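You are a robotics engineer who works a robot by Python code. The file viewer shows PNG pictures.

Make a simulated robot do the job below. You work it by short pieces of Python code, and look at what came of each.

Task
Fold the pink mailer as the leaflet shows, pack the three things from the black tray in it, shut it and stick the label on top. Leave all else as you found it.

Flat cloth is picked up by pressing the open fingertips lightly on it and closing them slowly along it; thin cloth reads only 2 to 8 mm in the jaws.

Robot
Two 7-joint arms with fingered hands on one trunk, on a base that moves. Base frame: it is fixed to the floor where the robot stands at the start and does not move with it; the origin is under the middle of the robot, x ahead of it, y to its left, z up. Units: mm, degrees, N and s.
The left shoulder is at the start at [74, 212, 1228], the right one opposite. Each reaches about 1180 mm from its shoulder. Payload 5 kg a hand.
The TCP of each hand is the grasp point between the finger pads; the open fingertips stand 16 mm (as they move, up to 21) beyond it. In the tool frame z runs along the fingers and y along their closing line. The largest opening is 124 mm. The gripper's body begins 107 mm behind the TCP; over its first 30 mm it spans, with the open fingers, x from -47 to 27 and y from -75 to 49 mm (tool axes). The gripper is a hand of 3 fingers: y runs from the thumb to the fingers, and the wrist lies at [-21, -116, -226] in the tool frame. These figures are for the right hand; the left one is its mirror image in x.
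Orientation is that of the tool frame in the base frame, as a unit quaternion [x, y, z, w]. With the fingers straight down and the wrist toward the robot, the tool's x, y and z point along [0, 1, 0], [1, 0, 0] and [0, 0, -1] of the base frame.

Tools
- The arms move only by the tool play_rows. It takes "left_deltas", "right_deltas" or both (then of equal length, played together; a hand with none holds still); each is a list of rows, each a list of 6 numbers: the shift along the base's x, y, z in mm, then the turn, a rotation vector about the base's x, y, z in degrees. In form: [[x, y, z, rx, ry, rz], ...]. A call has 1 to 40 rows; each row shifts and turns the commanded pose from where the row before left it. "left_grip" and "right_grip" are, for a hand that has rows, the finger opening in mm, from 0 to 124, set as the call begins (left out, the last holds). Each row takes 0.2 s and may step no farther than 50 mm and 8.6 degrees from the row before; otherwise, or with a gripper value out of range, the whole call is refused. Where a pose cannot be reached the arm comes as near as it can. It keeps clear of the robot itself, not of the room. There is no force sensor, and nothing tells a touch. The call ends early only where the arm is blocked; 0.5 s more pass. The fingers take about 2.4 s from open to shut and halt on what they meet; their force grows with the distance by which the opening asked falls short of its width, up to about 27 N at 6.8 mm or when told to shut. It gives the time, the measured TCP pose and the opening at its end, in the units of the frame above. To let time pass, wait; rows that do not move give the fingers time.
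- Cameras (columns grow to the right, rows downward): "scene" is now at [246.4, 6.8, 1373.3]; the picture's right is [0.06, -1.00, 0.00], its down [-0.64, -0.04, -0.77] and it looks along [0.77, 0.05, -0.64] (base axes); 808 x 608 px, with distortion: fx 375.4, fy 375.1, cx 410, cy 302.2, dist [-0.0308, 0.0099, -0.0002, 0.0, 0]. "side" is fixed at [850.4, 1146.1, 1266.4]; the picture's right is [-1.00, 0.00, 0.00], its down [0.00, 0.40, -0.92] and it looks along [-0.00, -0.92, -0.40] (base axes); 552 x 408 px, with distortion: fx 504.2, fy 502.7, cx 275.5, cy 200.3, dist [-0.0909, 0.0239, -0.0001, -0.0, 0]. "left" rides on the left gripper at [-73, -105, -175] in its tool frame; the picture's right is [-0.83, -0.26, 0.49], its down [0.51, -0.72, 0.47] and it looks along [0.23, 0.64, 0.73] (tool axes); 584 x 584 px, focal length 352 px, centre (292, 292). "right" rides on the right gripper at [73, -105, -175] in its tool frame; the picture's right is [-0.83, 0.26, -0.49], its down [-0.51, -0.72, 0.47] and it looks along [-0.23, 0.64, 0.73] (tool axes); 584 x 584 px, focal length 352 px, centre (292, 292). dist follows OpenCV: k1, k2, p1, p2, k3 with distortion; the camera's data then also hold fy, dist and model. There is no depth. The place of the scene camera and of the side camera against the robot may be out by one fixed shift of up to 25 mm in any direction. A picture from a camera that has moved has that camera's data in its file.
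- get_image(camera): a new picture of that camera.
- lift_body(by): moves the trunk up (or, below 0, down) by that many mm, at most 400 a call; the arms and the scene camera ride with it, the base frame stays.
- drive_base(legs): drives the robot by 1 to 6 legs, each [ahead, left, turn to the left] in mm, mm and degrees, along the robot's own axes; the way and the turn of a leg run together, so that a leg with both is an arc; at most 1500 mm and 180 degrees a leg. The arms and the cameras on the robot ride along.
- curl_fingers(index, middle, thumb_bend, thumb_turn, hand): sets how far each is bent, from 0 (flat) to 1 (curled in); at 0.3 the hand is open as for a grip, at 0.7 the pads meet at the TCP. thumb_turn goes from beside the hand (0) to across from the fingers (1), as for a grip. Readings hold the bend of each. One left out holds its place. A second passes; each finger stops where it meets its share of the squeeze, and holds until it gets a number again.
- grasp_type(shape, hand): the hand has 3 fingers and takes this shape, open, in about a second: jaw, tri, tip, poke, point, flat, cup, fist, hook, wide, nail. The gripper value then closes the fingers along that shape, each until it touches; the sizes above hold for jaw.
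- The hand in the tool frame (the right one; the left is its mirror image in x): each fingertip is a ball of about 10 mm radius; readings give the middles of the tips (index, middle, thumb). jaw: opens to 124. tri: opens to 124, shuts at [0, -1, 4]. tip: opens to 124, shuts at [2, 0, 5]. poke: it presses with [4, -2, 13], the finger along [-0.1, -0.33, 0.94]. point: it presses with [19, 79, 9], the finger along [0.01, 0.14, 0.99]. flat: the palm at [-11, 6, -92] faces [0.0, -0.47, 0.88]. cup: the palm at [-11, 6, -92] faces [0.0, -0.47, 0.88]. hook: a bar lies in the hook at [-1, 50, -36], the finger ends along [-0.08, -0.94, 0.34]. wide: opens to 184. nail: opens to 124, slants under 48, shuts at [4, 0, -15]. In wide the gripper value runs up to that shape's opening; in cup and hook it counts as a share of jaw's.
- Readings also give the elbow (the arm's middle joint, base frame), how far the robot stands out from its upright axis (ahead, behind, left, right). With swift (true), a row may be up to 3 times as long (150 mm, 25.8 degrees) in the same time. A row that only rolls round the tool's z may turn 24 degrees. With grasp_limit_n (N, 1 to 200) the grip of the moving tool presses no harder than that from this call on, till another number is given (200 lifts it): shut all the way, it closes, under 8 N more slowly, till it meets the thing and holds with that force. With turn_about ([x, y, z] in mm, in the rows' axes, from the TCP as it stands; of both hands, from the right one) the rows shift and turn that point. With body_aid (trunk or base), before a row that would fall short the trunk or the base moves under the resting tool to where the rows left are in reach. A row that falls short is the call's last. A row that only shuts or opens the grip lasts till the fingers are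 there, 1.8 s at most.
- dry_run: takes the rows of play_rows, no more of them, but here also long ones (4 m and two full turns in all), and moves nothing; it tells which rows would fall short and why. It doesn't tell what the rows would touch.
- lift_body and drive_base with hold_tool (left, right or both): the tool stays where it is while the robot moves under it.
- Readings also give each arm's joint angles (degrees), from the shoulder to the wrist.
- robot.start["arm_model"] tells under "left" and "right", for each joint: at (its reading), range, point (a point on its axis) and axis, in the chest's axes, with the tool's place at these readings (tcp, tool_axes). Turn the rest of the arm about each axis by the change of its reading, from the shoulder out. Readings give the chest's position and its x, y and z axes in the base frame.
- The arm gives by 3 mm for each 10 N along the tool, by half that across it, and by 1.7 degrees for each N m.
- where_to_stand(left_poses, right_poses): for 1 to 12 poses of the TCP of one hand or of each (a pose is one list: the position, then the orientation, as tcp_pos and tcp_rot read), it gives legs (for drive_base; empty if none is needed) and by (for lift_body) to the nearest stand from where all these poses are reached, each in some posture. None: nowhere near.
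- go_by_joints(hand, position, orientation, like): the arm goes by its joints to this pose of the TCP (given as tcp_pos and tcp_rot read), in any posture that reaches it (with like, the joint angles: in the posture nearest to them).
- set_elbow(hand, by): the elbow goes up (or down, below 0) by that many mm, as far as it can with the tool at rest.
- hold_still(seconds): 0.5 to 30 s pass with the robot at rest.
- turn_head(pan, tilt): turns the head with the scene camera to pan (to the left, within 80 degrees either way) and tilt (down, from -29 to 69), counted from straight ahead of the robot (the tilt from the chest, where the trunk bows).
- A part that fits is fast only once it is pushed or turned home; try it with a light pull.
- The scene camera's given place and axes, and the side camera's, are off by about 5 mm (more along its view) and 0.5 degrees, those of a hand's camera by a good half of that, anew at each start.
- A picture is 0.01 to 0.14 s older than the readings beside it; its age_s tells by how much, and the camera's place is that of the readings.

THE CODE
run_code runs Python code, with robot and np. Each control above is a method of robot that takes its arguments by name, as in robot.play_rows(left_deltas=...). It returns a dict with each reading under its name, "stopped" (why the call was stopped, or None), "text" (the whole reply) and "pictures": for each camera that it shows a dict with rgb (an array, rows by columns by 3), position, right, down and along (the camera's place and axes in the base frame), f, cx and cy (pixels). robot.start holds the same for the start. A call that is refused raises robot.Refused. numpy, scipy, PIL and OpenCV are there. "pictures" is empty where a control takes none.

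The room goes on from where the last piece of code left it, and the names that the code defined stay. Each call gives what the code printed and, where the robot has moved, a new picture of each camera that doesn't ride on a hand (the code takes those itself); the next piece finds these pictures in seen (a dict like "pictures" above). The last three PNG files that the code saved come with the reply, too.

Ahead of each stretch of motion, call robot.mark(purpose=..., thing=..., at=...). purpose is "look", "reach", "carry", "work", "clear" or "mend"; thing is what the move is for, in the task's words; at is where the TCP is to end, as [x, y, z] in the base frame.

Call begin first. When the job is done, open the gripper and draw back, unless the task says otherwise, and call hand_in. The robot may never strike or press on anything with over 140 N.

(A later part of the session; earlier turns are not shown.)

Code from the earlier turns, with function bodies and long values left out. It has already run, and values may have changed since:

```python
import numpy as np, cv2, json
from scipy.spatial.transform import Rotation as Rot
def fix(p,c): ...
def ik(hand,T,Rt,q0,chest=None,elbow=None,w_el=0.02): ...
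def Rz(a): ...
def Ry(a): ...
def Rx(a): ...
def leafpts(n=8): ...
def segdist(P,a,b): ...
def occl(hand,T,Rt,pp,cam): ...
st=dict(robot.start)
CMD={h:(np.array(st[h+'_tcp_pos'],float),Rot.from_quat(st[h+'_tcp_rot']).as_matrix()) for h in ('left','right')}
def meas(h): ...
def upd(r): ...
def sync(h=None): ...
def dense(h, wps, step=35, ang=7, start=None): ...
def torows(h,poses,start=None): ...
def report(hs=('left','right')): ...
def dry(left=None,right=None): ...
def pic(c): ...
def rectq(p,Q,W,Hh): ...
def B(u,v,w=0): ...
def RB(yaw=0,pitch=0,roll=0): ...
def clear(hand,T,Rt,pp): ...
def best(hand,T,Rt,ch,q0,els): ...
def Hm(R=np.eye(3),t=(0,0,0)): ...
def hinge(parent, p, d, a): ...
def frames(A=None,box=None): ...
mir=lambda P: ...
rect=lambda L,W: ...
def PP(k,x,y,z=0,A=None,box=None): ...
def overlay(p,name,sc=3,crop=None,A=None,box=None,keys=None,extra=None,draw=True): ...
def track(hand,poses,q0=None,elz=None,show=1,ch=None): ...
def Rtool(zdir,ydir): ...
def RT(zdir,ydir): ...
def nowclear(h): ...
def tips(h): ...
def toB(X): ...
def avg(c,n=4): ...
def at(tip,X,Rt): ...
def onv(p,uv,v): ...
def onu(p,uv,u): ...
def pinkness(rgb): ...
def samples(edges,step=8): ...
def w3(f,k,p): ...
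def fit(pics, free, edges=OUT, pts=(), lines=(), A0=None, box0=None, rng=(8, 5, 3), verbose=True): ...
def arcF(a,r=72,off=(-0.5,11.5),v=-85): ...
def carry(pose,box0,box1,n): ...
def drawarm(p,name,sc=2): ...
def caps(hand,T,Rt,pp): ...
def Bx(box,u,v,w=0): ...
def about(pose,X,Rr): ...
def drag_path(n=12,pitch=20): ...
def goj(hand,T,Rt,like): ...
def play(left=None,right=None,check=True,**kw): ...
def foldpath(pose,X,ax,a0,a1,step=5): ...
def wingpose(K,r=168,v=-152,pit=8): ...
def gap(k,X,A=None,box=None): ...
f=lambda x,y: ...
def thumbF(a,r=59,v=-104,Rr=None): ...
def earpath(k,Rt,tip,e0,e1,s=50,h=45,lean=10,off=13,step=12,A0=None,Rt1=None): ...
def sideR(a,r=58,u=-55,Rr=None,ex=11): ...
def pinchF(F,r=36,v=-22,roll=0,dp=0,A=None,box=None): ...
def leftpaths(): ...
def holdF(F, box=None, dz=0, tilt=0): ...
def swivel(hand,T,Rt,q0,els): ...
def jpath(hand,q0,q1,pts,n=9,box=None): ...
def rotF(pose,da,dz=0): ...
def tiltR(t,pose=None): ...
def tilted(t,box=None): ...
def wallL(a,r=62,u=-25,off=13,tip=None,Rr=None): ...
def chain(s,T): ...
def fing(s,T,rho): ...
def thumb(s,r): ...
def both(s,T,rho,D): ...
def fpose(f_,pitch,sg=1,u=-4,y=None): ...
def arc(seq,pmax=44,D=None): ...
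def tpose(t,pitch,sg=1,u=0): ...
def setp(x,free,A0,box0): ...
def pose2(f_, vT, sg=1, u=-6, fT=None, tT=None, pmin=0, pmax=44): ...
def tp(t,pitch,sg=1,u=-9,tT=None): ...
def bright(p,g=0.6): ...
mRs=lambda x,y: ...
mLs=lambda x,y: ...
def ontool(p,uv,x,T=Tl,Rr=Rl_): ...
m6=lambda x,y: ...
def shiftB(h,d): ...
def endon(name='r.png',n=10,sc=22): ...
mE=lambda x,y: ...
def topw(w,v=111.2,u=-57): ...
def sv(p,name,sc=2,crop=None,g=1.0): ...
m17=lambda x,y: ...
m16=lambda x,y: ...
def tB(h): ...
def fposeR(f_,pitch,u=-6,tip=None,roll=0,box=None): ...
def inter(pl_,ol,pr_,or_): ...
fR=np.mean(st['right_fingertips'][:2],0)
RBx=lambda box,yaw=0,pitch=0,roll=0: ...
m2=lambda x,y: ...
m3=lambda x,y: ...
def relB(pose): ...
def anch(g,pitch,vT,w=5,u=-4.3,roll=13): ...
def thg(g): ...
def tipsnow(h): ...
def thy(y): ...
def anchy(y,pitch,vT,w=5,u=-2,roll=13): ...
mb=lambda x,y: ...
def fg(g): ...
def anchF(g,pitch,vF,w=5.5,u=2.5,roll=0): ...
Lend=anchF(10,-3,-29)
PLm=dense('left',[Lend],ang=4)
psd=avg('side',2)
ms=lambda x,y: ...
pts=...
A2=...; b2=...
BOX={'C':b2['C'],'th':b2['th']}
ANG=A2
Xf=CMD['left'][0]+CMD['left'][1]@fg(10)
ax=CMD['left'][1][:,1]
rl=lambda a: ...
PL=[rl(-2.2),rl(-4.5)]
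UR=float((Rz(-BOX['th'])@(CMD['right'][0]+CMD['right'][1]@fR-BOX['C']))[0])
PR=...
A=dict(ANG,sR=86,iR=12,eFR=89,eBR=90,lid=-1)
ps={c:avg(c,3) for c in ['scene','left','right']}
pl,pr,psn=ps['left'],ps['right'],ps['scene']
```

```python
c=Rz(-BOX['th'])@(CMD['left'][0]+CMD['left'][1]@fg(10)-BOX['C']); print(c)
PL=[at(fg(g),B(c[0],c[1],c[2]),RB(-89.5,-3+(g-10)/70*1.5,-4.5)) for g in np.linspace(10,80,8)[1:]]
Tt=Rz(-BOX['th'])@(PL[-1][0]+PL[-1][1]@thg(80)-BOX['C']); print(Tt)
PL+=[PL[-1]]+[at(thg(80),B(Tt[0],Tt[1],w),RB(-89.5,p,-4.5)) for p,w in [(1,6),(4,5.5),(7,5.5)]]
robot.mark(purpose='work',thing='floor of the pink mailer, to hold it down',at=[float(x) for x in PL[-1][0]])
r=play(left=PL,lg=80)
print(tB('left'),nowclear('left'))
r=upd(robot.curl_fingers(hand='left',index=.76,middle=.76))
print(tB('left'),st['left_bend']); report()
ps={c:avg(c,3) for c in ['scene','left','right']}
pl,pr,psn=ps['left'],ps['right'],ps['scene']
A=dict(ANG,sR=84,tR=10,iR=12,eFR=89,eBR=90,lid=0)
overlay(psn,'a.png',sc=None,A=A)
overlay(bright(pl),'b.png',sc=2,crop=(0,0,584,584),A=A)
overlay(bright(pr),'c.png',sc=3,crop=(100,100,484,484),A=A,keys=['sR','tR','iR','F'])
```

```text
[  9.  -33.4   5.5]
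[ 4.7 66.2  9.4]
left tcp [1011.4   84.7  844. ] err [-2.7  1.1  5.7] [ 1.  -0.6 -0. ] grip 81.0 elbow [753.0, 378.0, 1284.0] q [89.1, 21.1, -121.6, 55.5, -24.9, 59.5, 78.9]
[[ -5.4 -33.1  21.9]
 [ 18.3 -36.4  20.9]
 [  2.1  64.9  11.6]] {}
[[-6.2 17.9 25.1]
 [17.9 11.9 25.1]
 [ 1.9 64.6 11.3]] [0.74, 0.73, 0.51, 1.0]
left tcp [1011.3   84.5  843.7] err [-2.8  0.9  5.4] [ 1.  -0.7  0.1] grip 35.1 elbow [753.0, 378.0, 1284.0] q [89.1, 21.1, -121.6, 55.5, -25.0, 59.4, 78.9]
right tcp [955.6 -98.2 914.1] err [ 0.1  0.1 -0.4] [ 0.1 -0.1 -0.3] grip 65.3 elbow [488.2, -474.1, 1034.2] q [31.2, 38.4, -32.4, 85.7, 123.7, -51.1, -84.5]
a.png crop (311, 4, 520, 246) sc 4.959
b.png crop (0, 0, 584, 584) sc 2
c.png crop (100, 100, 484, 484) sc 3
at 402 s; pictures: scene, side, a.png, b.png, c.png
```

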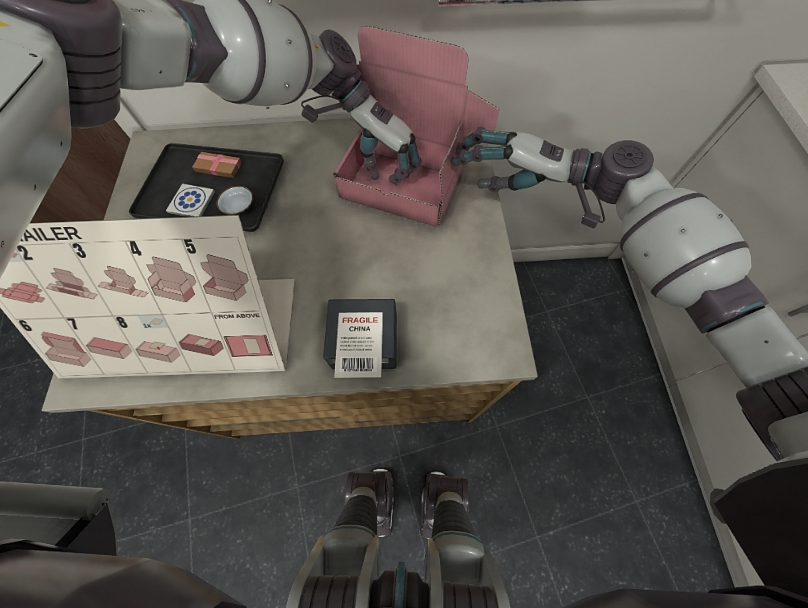

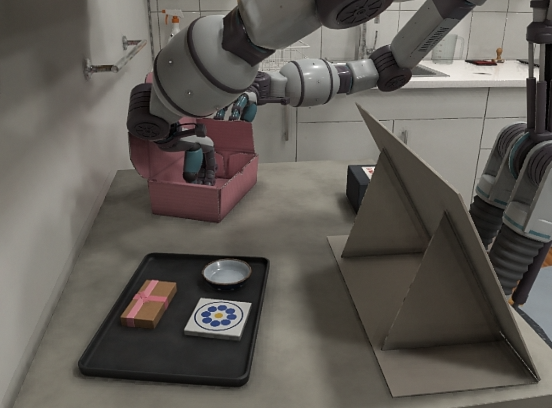

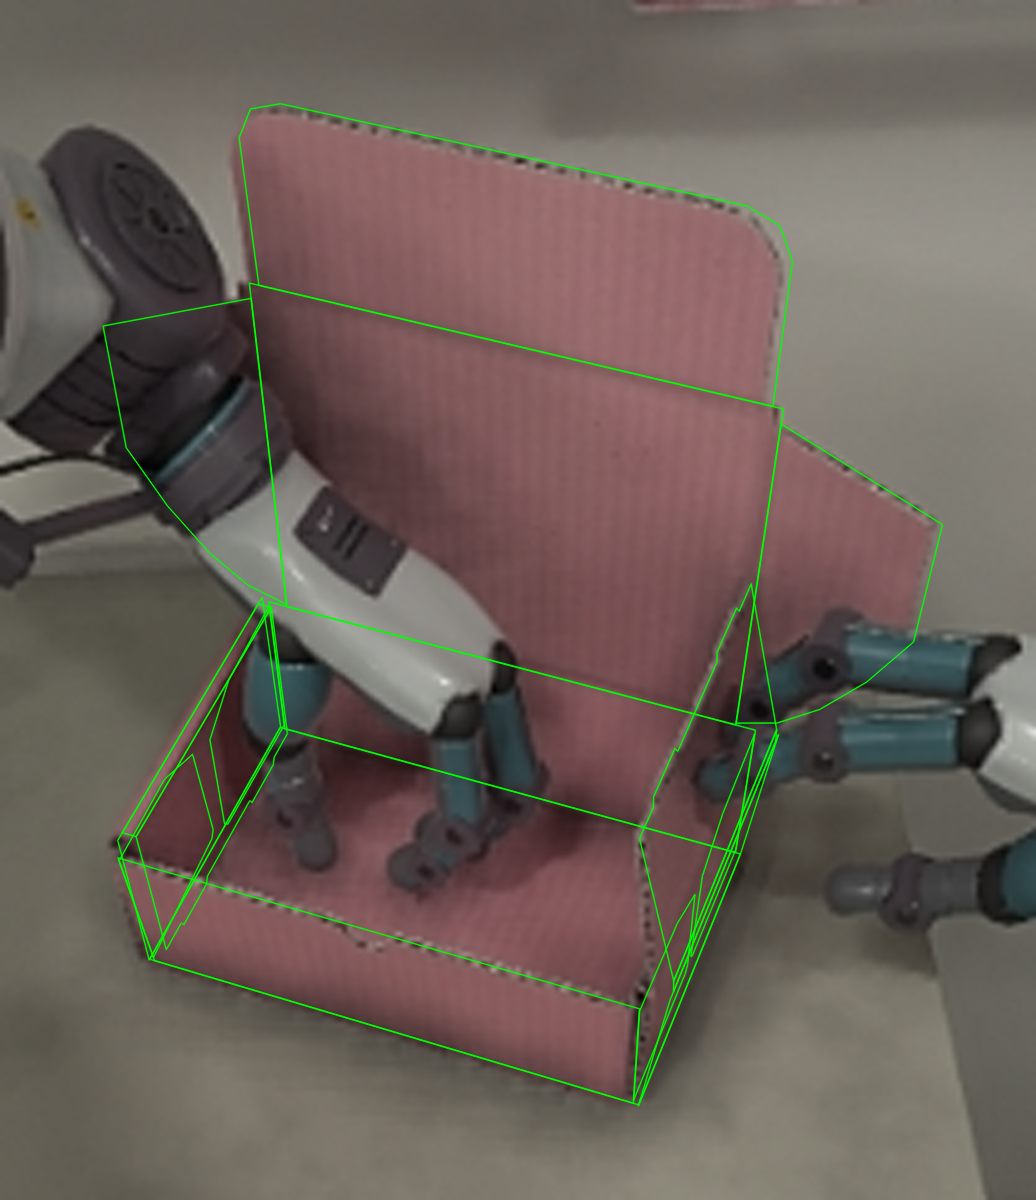

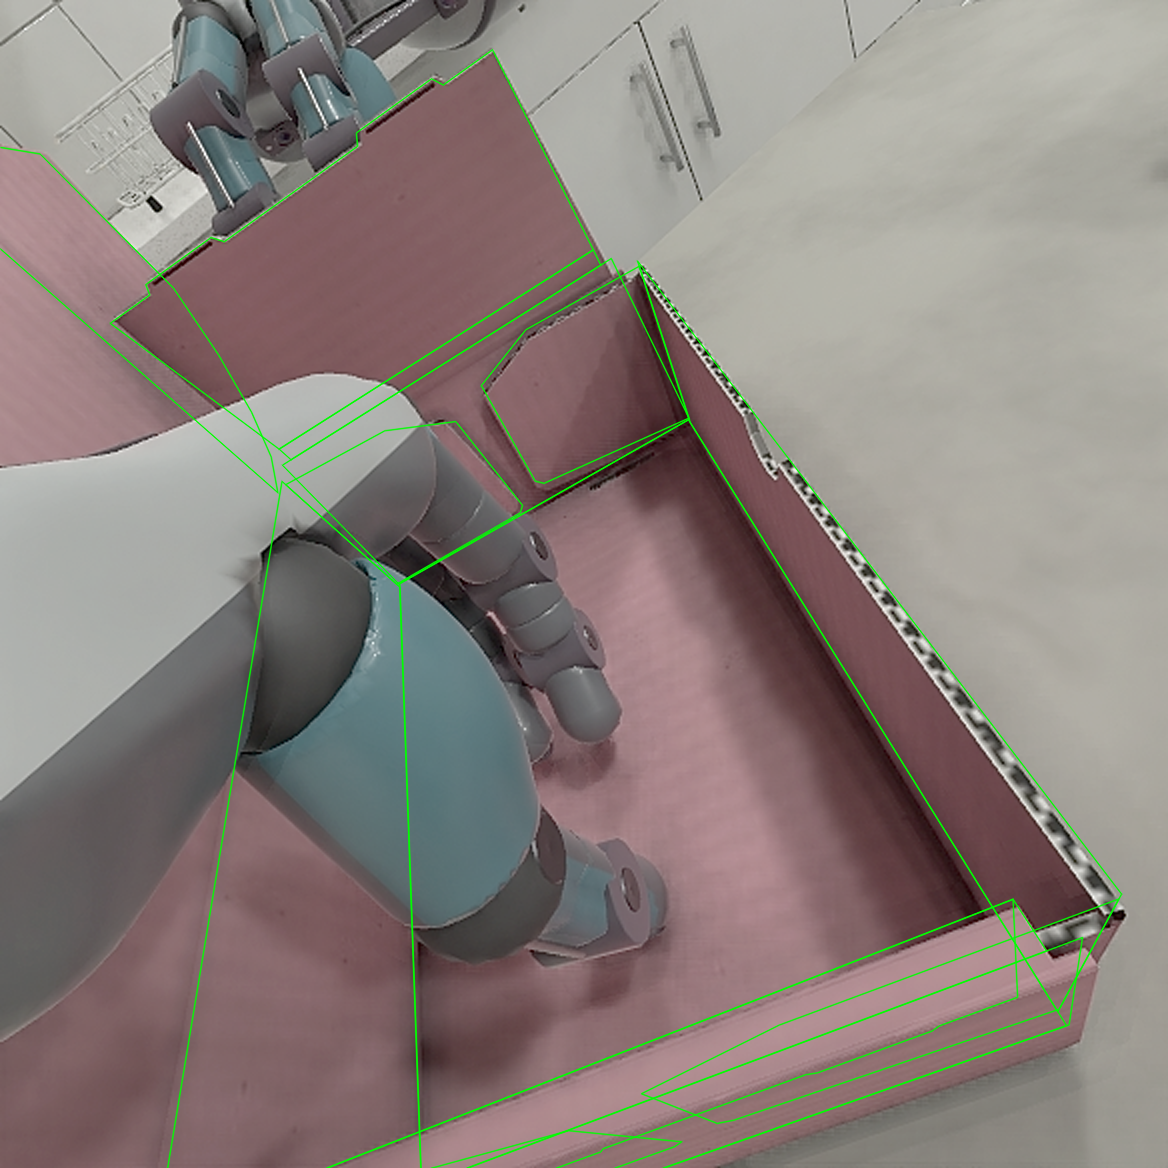

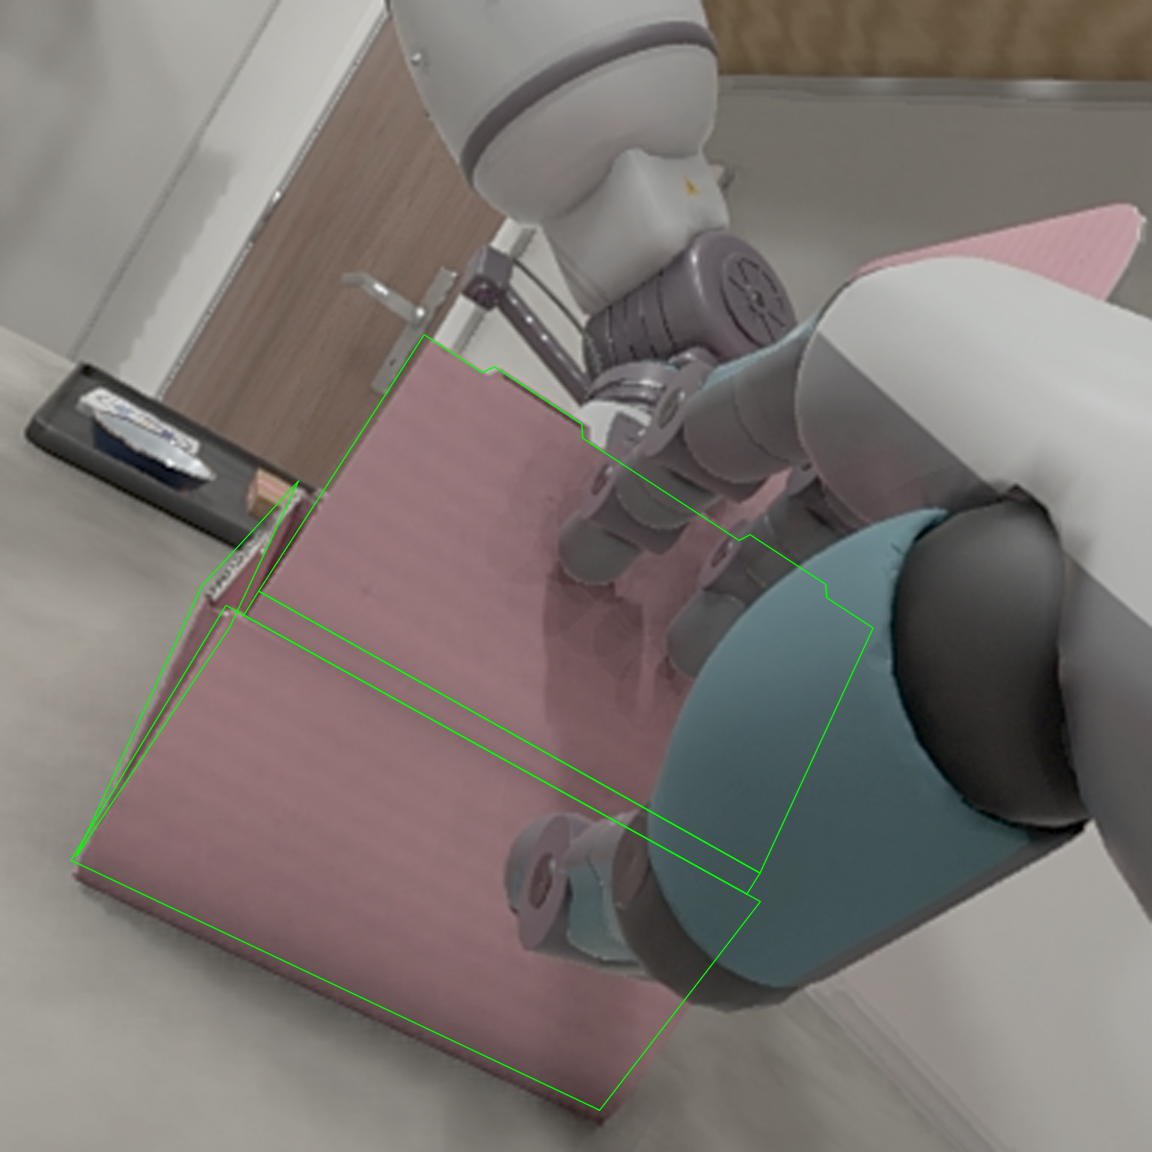

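```python
BOX={'C':B(0,2.5,0),'th':BOX['th']}
print(st['right_fingertips'],st['right_bend'])
robot.mark(purpose='work',thing='right inner wall of the pink mailer',at=[float(x) for x in CMD['right'][0]])
r=upd(robot.curl_fingers(hand='right',index=.37,middle=.37))
print(st['right_fingertips'],st['right_bend'])
fR=np.mean(st['right_fingertips'][:2],0); thR=np.array(st['right_fingertips'][2]); D=np.linalg.norm((fR-thR)[1:]); print(D)
def rollpose(T,rho,vT=130.5,u=5,pmax=44,off=10.5):
    H0,H1,H2,d,n=chain(90,T); f_=H2+rho*d+off*n
    ps_=np.arange(-10,pmax+.01,.1); dd=thR-fR
    vv=f_[0]-dd[1]*np.cos(np.radians(ps_))-dd[2]*np.sin(np.radians(ps_))
    ok=np.where(vv>=vT)[0]; p=ps_[ok[-1]] if len(ok) else 0
    P=fposeR(f_,p,u=u); t=Rz(-BOX['th'])@(P[0]+P[1]@thR-BOX['C']); print(T,rho,f_.round(0),round(p,1),t.round(1))
    return P
PR=[rollpose(T,rho) for T,rho in [(18,48),(30,47),(42,46.5),(54,47),(65,48.5),(75,50),(84,52),(92,54)]]
print(relB(CMD['right']),relB(PR[0]))
```

```text
[[14.9, 63.4, 3.9], [-20.1, 57.3, 6.8], [0.1, -15.1, 2.5]] [0.35, 0.39, 0.67, 1.0]
[[7.4, 63.9, 3.2], [-16.1, 60.7, 4.9], [-0.7, -15.7, 2.8]] [0.36, 0.37, 0.67, 1.0]
78.01001538264174
18 48 [113. 130.] 44.0 [   1.4 -169.6   77. ]
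30 47 [102. 127.] 44.0 [   1.4 -159.4   73.9]
42 46.5 [ 93. 123.] 44.0 [   1.4 -149.8   69.4]
54 47 [ 84. 117.] 44.0 [   1.3 -140.7   63.6]
65 48.5 [ 75. 110.] 44.0 [   1.4 -132.5   57.2]
75 50 [ 69. 103.] 38.8 [   1.3 -130.5   55.3]
84 52 [64. 96.] 31.7 [   1.3 -130.6   55.8]
92 54 [59. 88.] 25.3 [   1.4 -130.5   55.9]
(array([   2.4, -176.7,   91.5]), array([ 90., -44.,   0.])) (array([   0.7, -160.3,   90. ]), array([ 90., -44.,  -0.]))
at 404 s; pictures: scene, side
```

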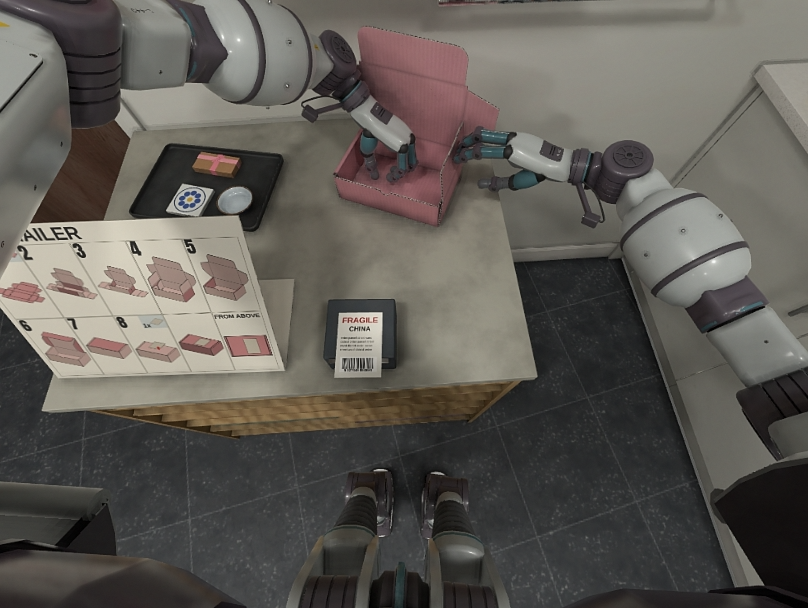

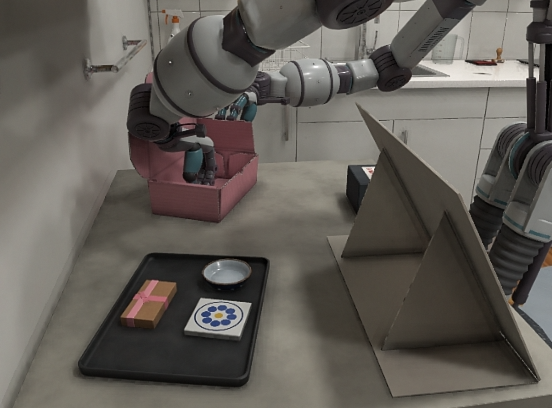

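```python
PRd=dense('right',[p+(14,) for p in PR],ang=7)
print(len(PRd))
robot.mark(purpose='work',thing='right inner wall of the pink mailer',at=[float(x) for x in PRd[-1][0]])
r=play(right=PRd)
print(tB('right'),st['right_fingertips'],tB('left')); report(['left'])
ps={c:avg(c,3) for c in ['scene','left','right']}
pl,pr,psn=ps['left'],ps['right'],ps['scene']
A=dict(ANG,sR=90,tR=46,iR=46,eFR=90,eBR=90,lid=2)
overlay(psn,'a.png',sc=None,A=A)
overlay(bright(pl),'b.png',sc=4,crop=(80,60,380,330),A=A)
overlay(bright(pr),'c.png',sc=3,crop=(60,140,444,524),A=A,keys=['sR','tR','iR','F'])
```

```text
10
right tcp [970.6 -40.7 889. ] err [-0.5  0.5  0.8] [-0.1 -0.  -0.1] grip 60.3 elbow [563.3, -471.3, 1079.2] q [44.9, 39.1, -50.8, 88.1, 102.1, -44.0, -60.5]
[[  -7.7  -59.7   86.7]
 [  14.2  -63.    83.8]
 [  -0.6 -128.1   58.1]] [[7.9, 60.8, 5.8], [-14.1, 56.6, 7.0], [0.6, -13.2, 2.5]] [[-4.  20.2 26.7]
 [18.3 17.9 27.2]
 [ 3.  62.6 10.6]]
left tcp [1012.3   83.1  842.5] err [-1.8 -0.5  4.2] [ 1.  -0.7  0.1] grip 31.1 elbow [757.0, 379.1, 1285.2] q [89.1, 21.2, -121.6, 55.6, -25.0, 59.4, 78.9]
a.png crop (309, 6, 518, 246) sc 5.0
b.png crop (80, 60, 380, 330) sc 4
c.png crop (60, 140, 444, 524) sc 3
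at 406 s; pictures: scene, side, a.png, b.png, c.png
```

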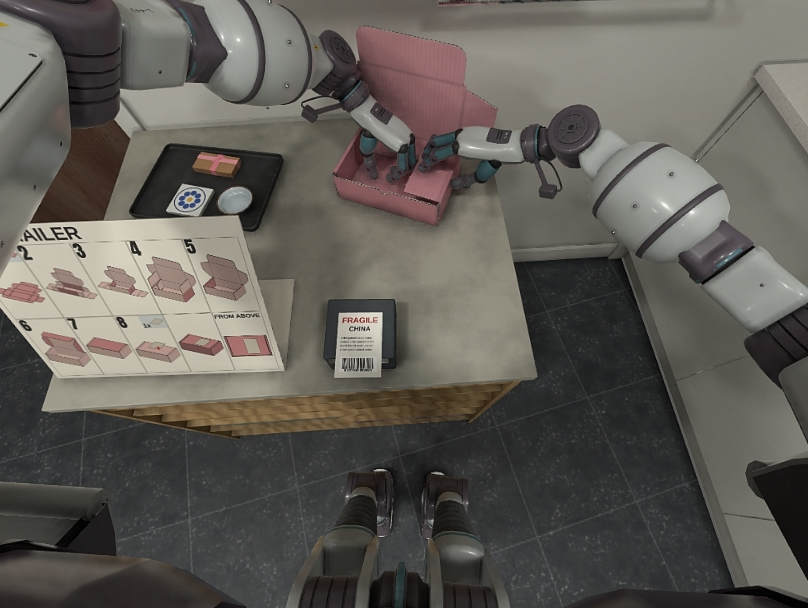

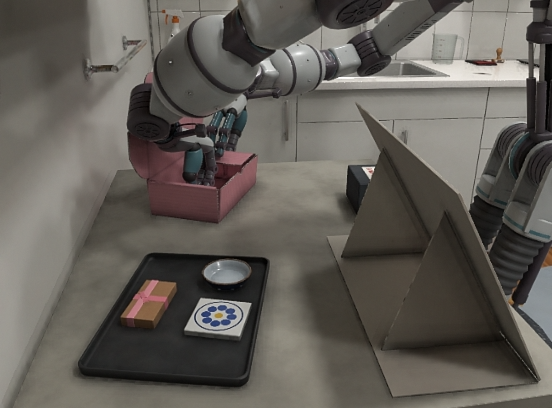

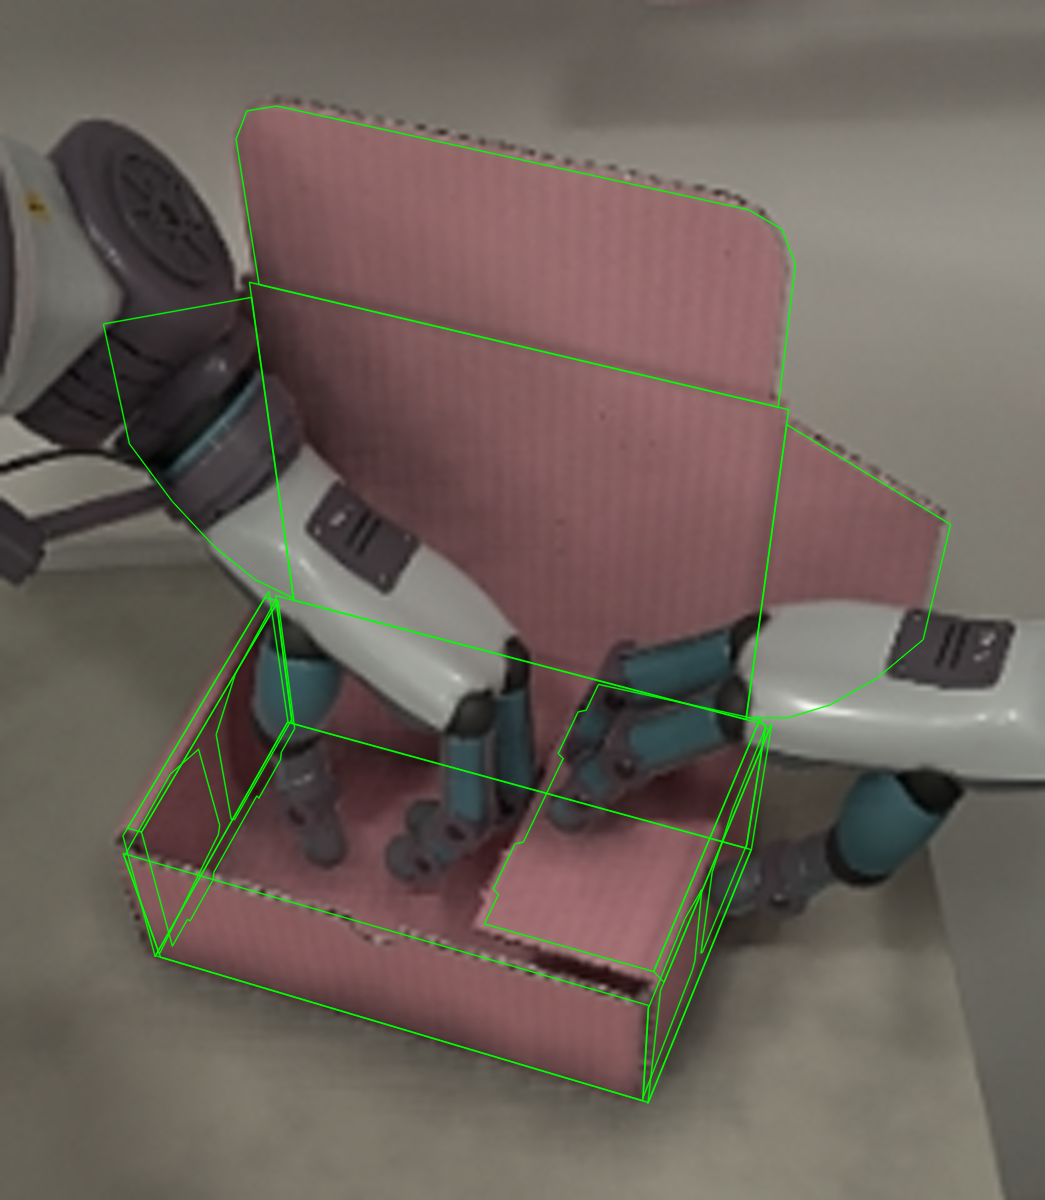

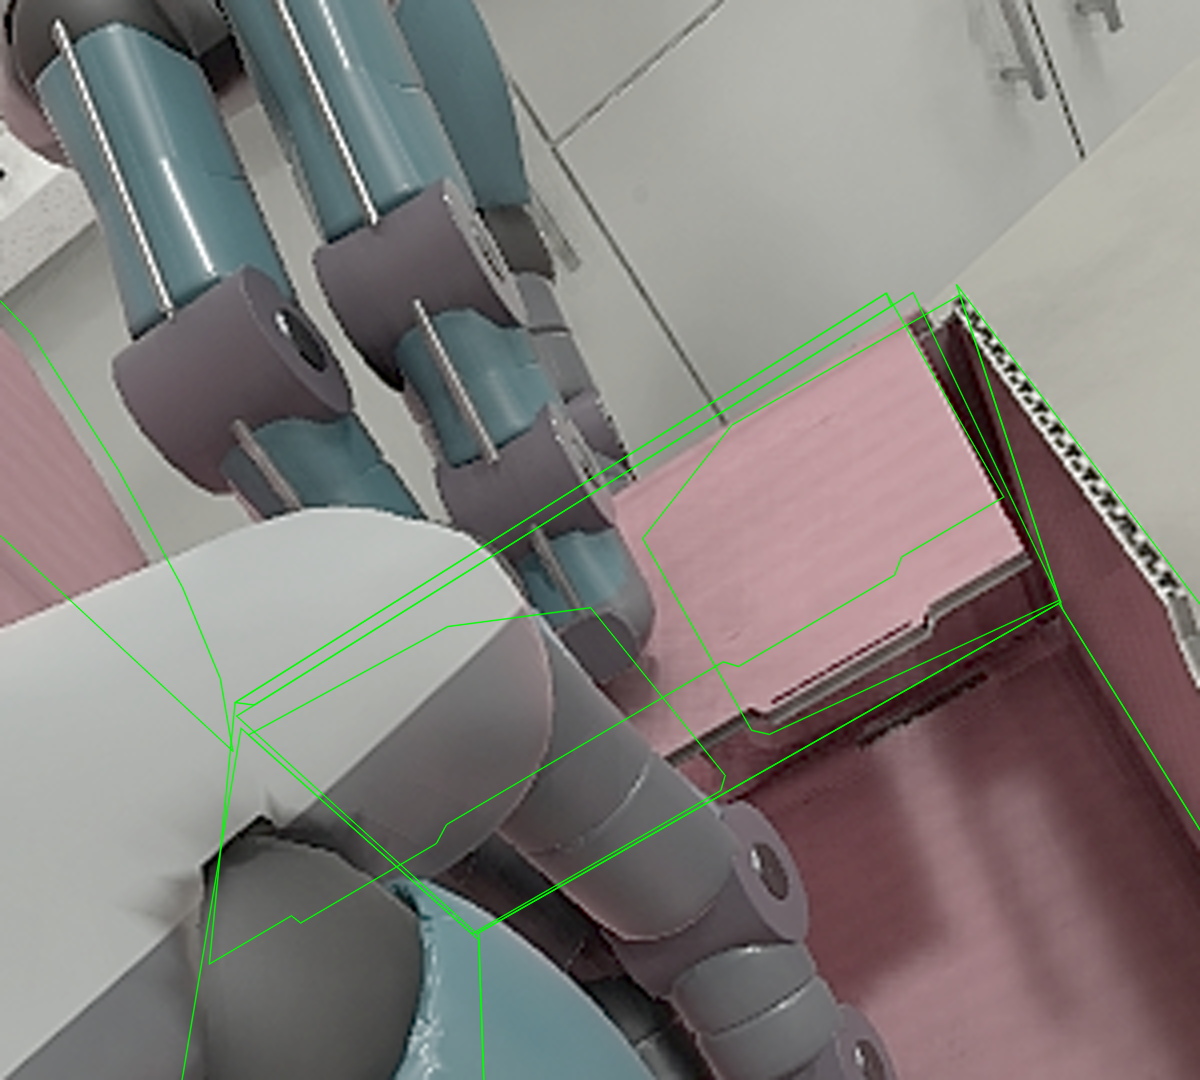

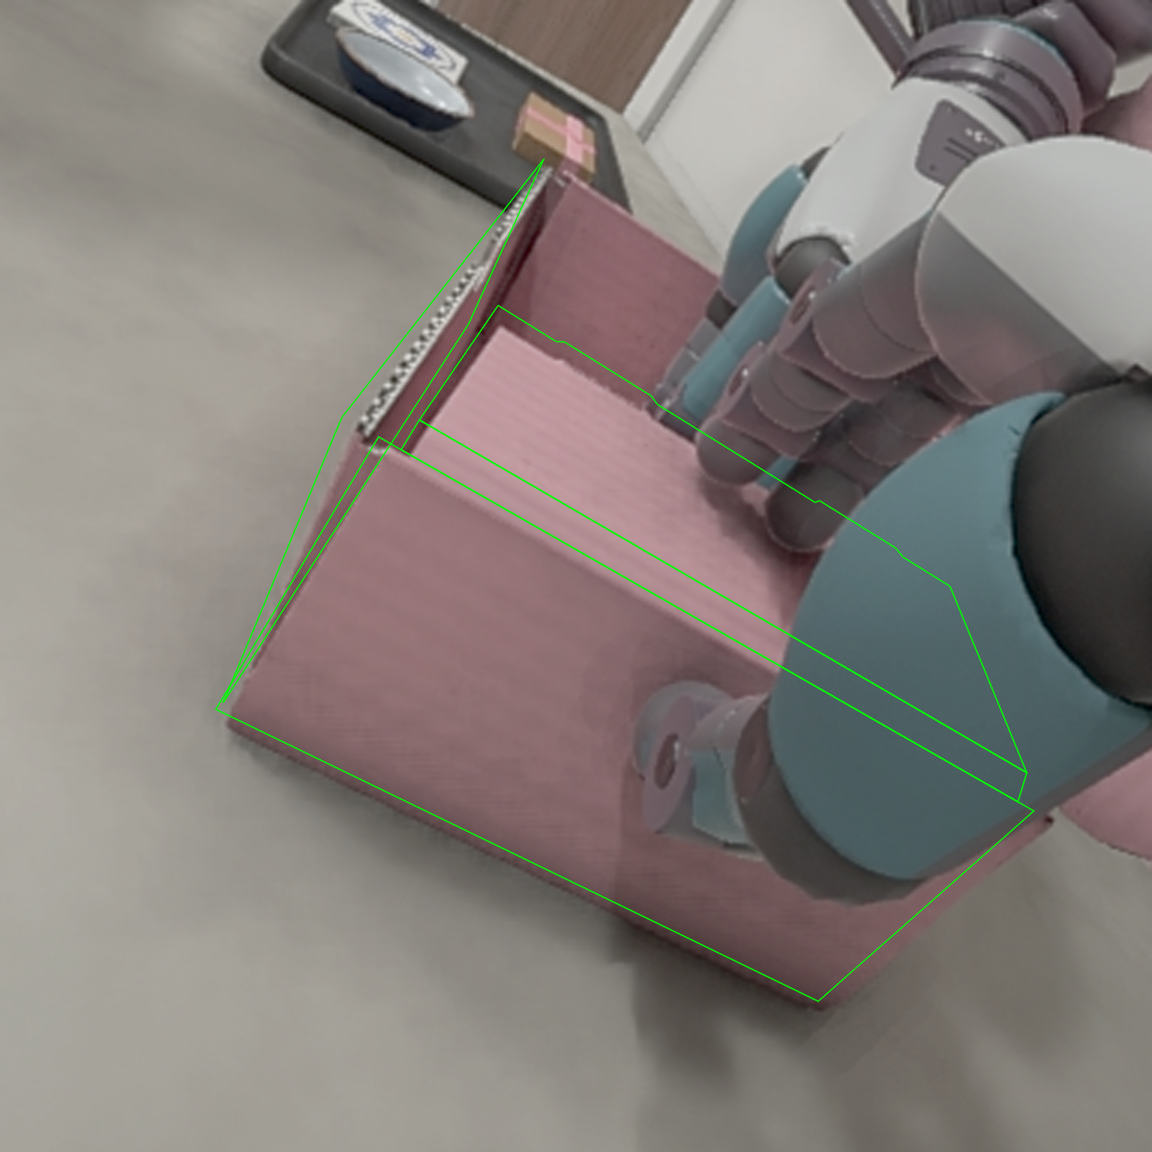

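```python
BOX={'C':B(0,1.5,0),'th':BOX['th']}
fR=np.mean(st['right_fingertips'][:2],0); thR=np.array(st['right_fingertips'][2])
c=Rz(-BOX['th'])@(CMD['right'][0]+CMD['right'][1]@thR-BOX['C']); print('thumb cmd',c)
VT=-c[1]
PR=[rollpose(T,rho,vT=VT,u=5.5) for T,rho in [(101,52),(108,54),(115,56.5),(121,59.5),(126,62)]]
robot.mark(purpose='work',thing='right inner wall of the pink mailer',at=[float(x) for x in PR[-1][0]])
r=play(right=dense('right',[p+(12,) for p in PR]))
print(tB('right'),st['right_fingertips'])
r=upd(robot.curl_fingers(hand='right',index=.5,middle=.5))
print(tB('right'),st['right_fingertips'],st['right_bend']); report()
ps={c:avg(c,3) for c in ['scene','left','right']}
pl,pr,psn=ps['left'],ps['right'],ps['scene']
A=dict(ANG,sR=90,tR=80,iR=62,eFR=90,eBR=90,lid=2)
overlay(psn,'a.png',sc=None,A=A)
overlay(bright(pl),'b.png',sc=5,crop=(160,100,400,320),A=A)
overlay(bright(pr),'c.png',sc=3,crop=(60,100,444,484),A=A,keys=['sR','tR','iR','F'])
```

```text
thumb cmd [   0.  -129.9   57.3]
101 52 [60. 80.] 18.3 [   1.8 -129.9   60.6]
108 54 [59. 72.] 11.2 [   1.8 -129.9   62. ]
115 56.5 [57. 64.] 0 [   1.8 -129.3   68. ]
121 59.5 [56. 57.] 0 [   1.8 -128.3   60.5]
126 62 [56. 50.] 0 [   1.8 -128.3   53.9]
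right tcp [975.5 -39.4 880.1] err [ 1.6 -1.5  0.7] [ 0.4 -0.6 -0.3] grip 59.9 elbow [629.1, -450.4, 1132.7] q [58.8, 36.6, -65.1, 88.5, 79.0, -55.6, -33.4]
[[  -4.7  -54.7   52.6]
 [  18.5  -56.3   53. ]
 [   6.8 -129.1   55.2]] [[9.4, 61.2, 5.0], [-13.8, 59.7, 4.8], [-2.5, -13.1, 1.8]]
[[  -5.7  -78.4   50.4]
 [  18.4  -73.1   51.6]
 [   0.9 -128.    54.4]] [[8.8, 35.7, 5.0], [-15.3, 41.1, 3.9], [2.0, -13.9, 1.0]] [0.52, 0.5, 0.66, 1.0]
left tcp [1011.5   82.6  843.7] err [-2.6 -1.   5.4] [ 1.  -0.7  0.1] grip 31.7 elbow [752.5, 372.6, 1288.4] q [89.1, 21.2, -121.6, 55.5, -25.0, 59.4, 78.8]
right tcp [974.7 -37.2 878.4] err [ 0.8  0.7 -1. ] [-0.  -0.2 -0.2] grip 35.9 elbow [630.4, -448.0, 1130.2] q [59.1, 36.2, -65.3, 88.2, 78.9, -56.0, -33.3]
a.png crop (308, 6, 517, 245) sc 5.021
b.png crop (160, 100, 400, 320) sc 5
c.png crop (60, 100, 444, 484) sc 3
at 409 s; pictures: scene, side, a.png, b.png, c.png
```

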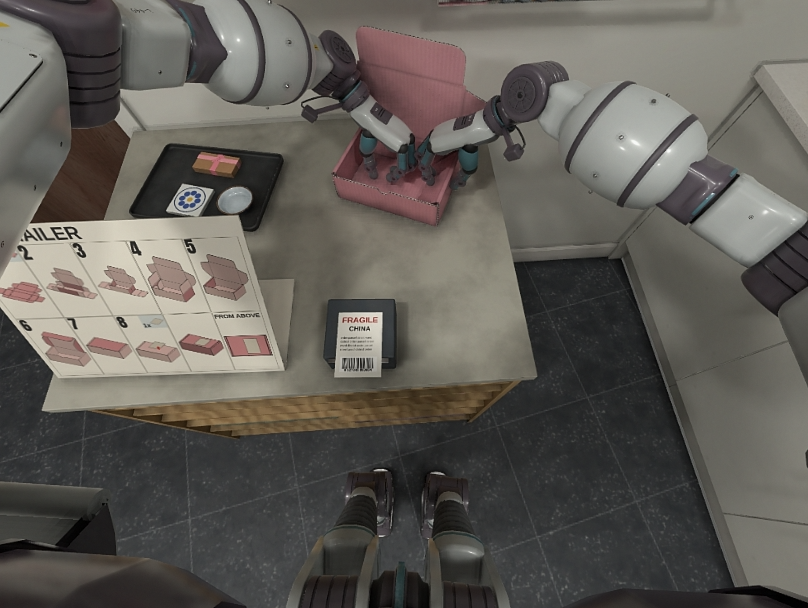

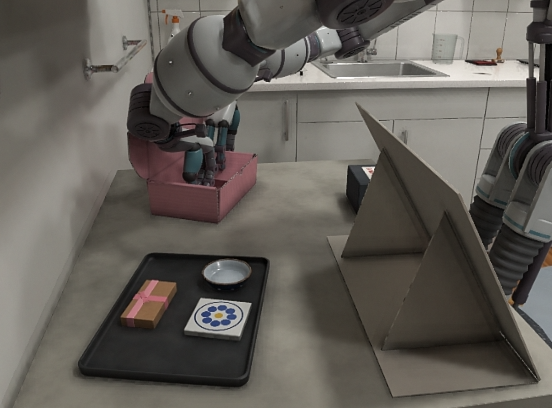

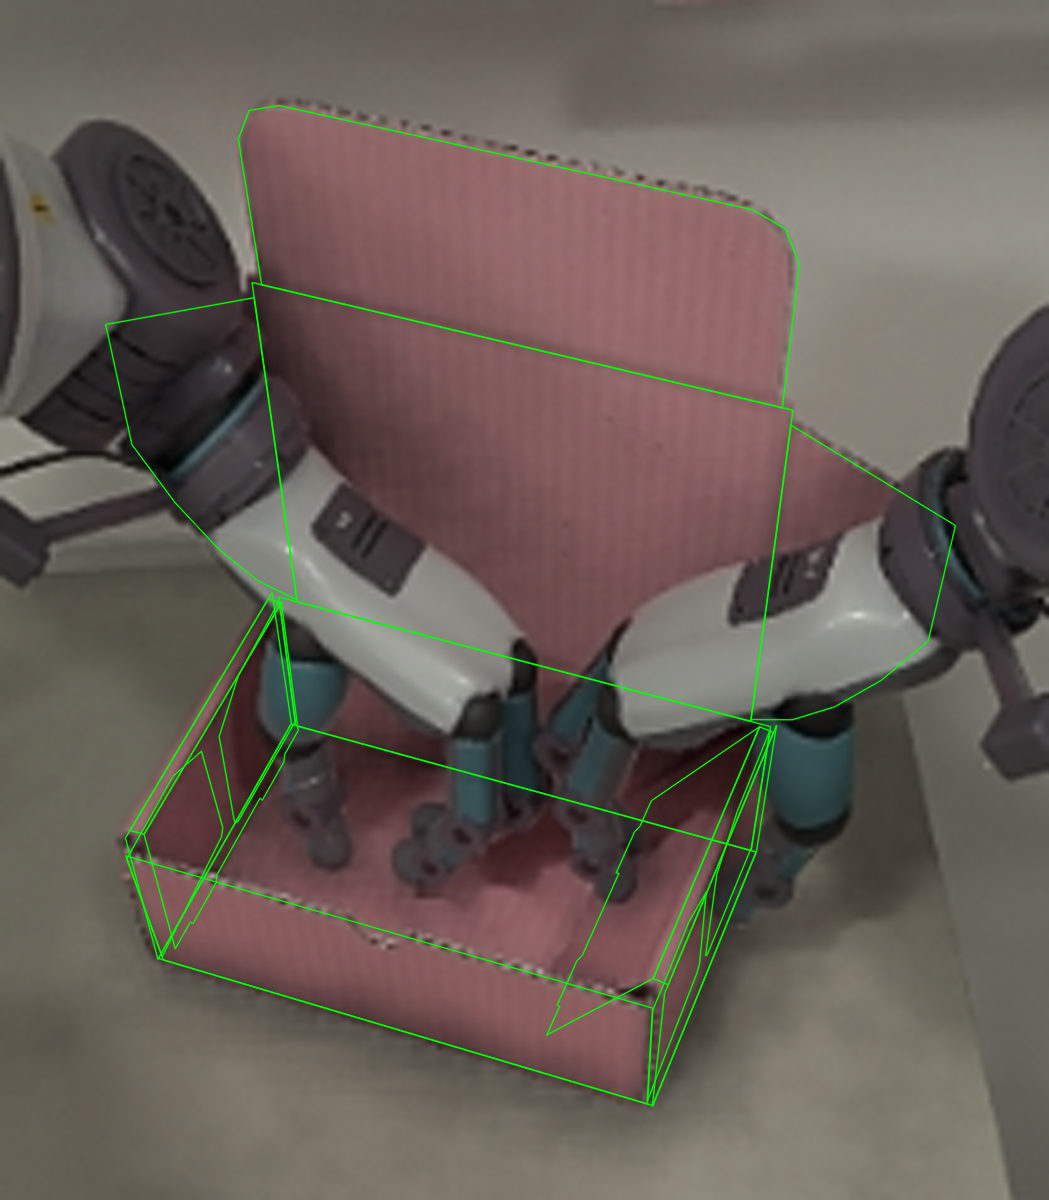

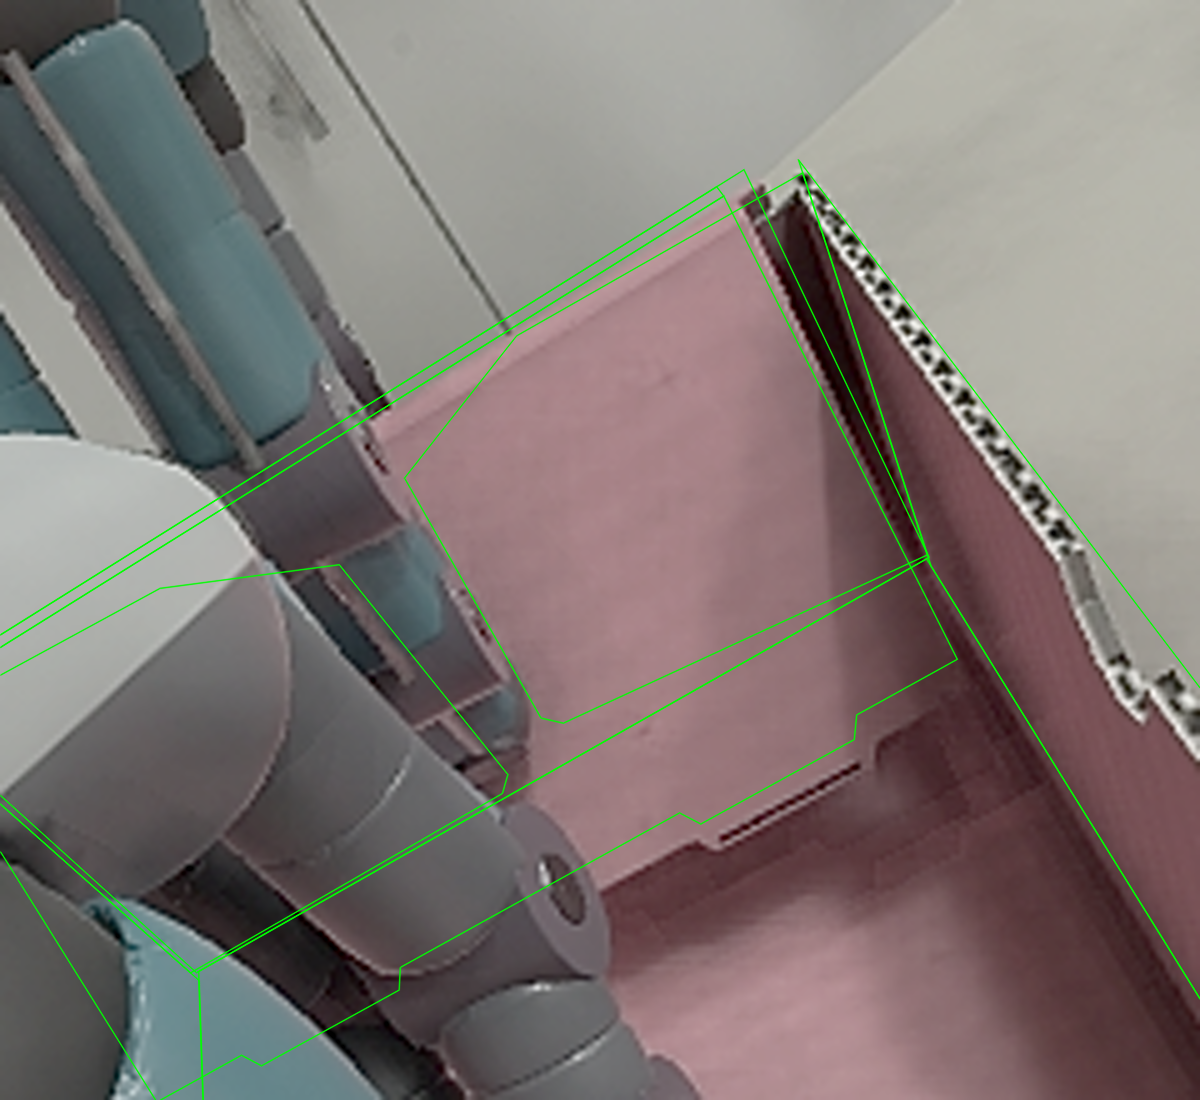

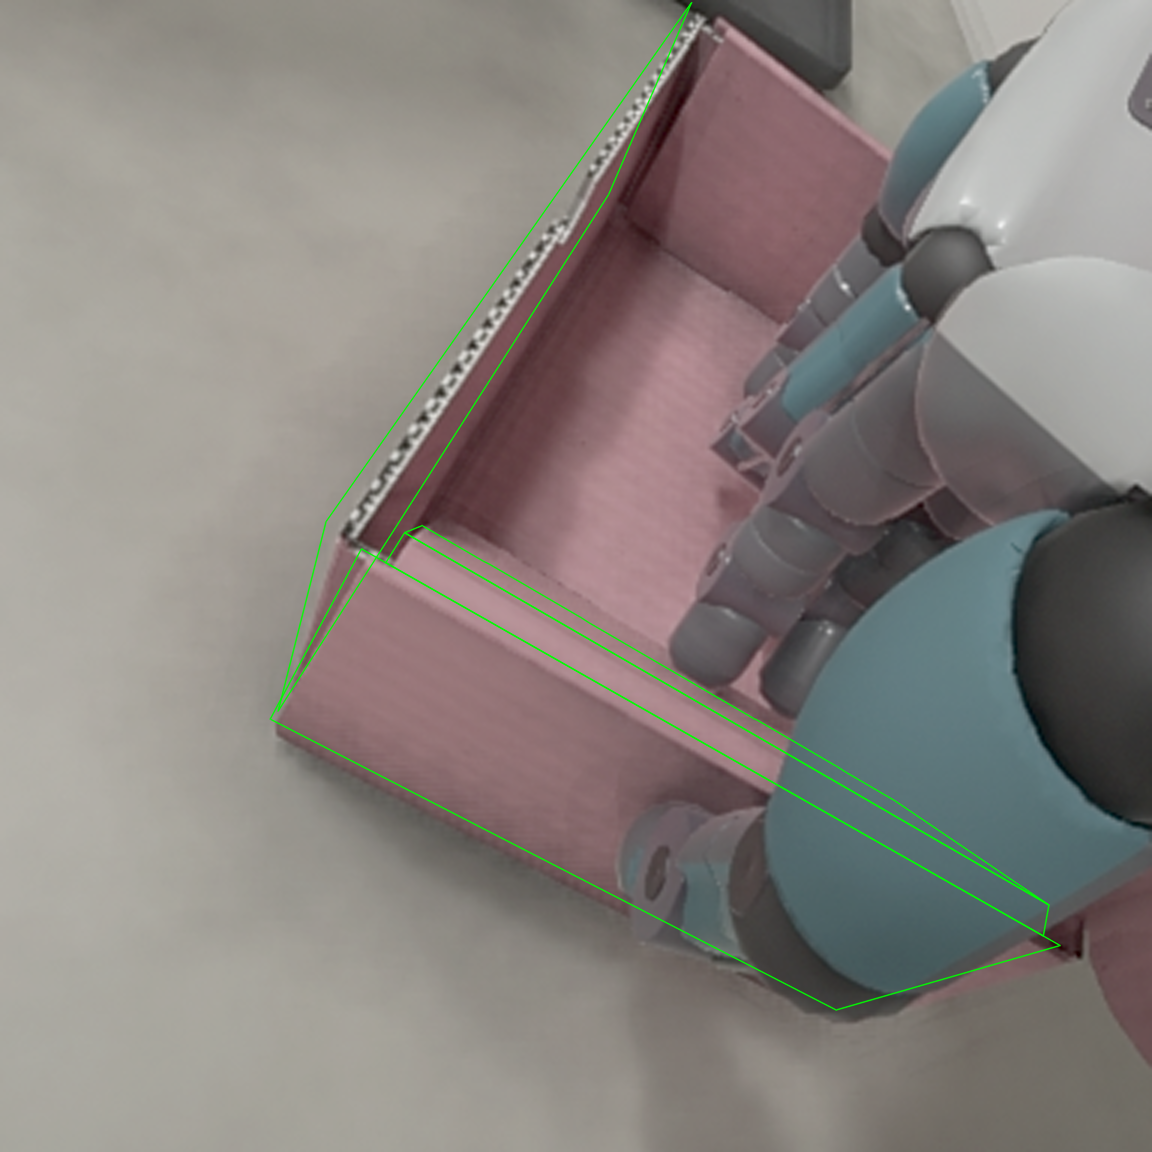

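```python
robot.mark(purpose='work',thing='right inner wall of the pink mailer',at=[float(x) for x in shiftB('right',[0,0,-32])[0]])
r=play(right=dense('right',[shiftB('right',[0,-.5,-22])+(7,)]))
print(tB('right'))
r=upd(robot.curl_fingers(hand='right',index=.6,middle=.6))
print(tB('right'),st['right_bend'])
r=play(right=dense('right',[shiftB('right',[0,-.5,-10])+(5,)]))
print(tB('right'))
pl=avg('left',3); overlay(bright(pl),'a.png',sc=5,crop=(160,100,400,320),draw=False)
r=upd(robot.curl_fingers(hand='right',index=.8,middle=.8))
print(tB('right'),st['right_fingertips'],st['right_bend']); report()
ps={c:avg(c,4) for c in ['scene','left','right']}
pl,pr,psn=ps['left'],ps['right'],ps['scene']
overlay(bright(pl),'b.png',sc=5,crop=(160,100,400,320),draw=False)
overlay(bright(pr),'c.png',sc=3,crop=(60,100,444,484),draw=False)
```

```text
right tcp [974.3 -39.  859.6] err [ 0.5 -0.6  2.2] [ 0.1 -0.4 -0.2] grip 29.6 elbow [624.3, -446.2, 1123.3] q [57.9, 35.9, -65.4, 86.8, 78.7, -54.9, -34.8]
[[  -5.2  -83.1   30.8]
 [  18.5  -74.9   32.9]
 [   2.1 -127.5   35.5]]
[[  -7.3  -87.2   29.6]
 [  17.1  -87.9   30. ]
 [   1.1 -128.9   32.5]] [0.58, 0.59, 0.67, 1.0]
right tcp [974.8 -36.5 851.1] err [1.2 2.4 3.7] [ 0.4 -0.3 -0.2] grip 26.3 elbow [628.2, -439.6, 1121.9] q [57.3, 35.4, -65.4, 86.0, 78.8, -54.2, -35.6]
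[[  -6.3  -88.3   20.5]
 [  18.8  -88.6   23.4]
 [   3.1 -129.4   24.2]]
a.png crop (160, 100, 400, 320) sc 5
[[  -7.8  -90.2   20.2]
 [  16.9  -89.7   24. ]
 [   1.4 -129.6   23.4]] [[8.8, 22.0, 7.3], [-15.9, 22.5, 3.6], [-0.4, -17.4, 3.9]] [0.6, 0.63, 0.67, 1.0]
left tcp [1012.    85.2  842.8] err [-2.1  1.6  4.5] [ 0.9 -0.8  0.1] grip 31.7 elbow [752.0, 372.8, 1285.0] q [89.1, 21.1, -121.6, 55.5, -25.0, 59.3, 78.9]
right tcp [973.4 -34.8 850.4] err [-0.2  4.1  3. ] [ 0.3 -0.2  0.1] grip 25.0 elbow [627.5, -439.9, 1119.0] q [57.3, 35.3, -65.4, 85.9, 79.0, -54.4, -35.7]
b.png crop (160, 100, 400, 320) sc 5
c.png crop (60, 100, 444, 484) sc 3
at 413 s; pictures: scene, side, a.png, b.png, c.png
```

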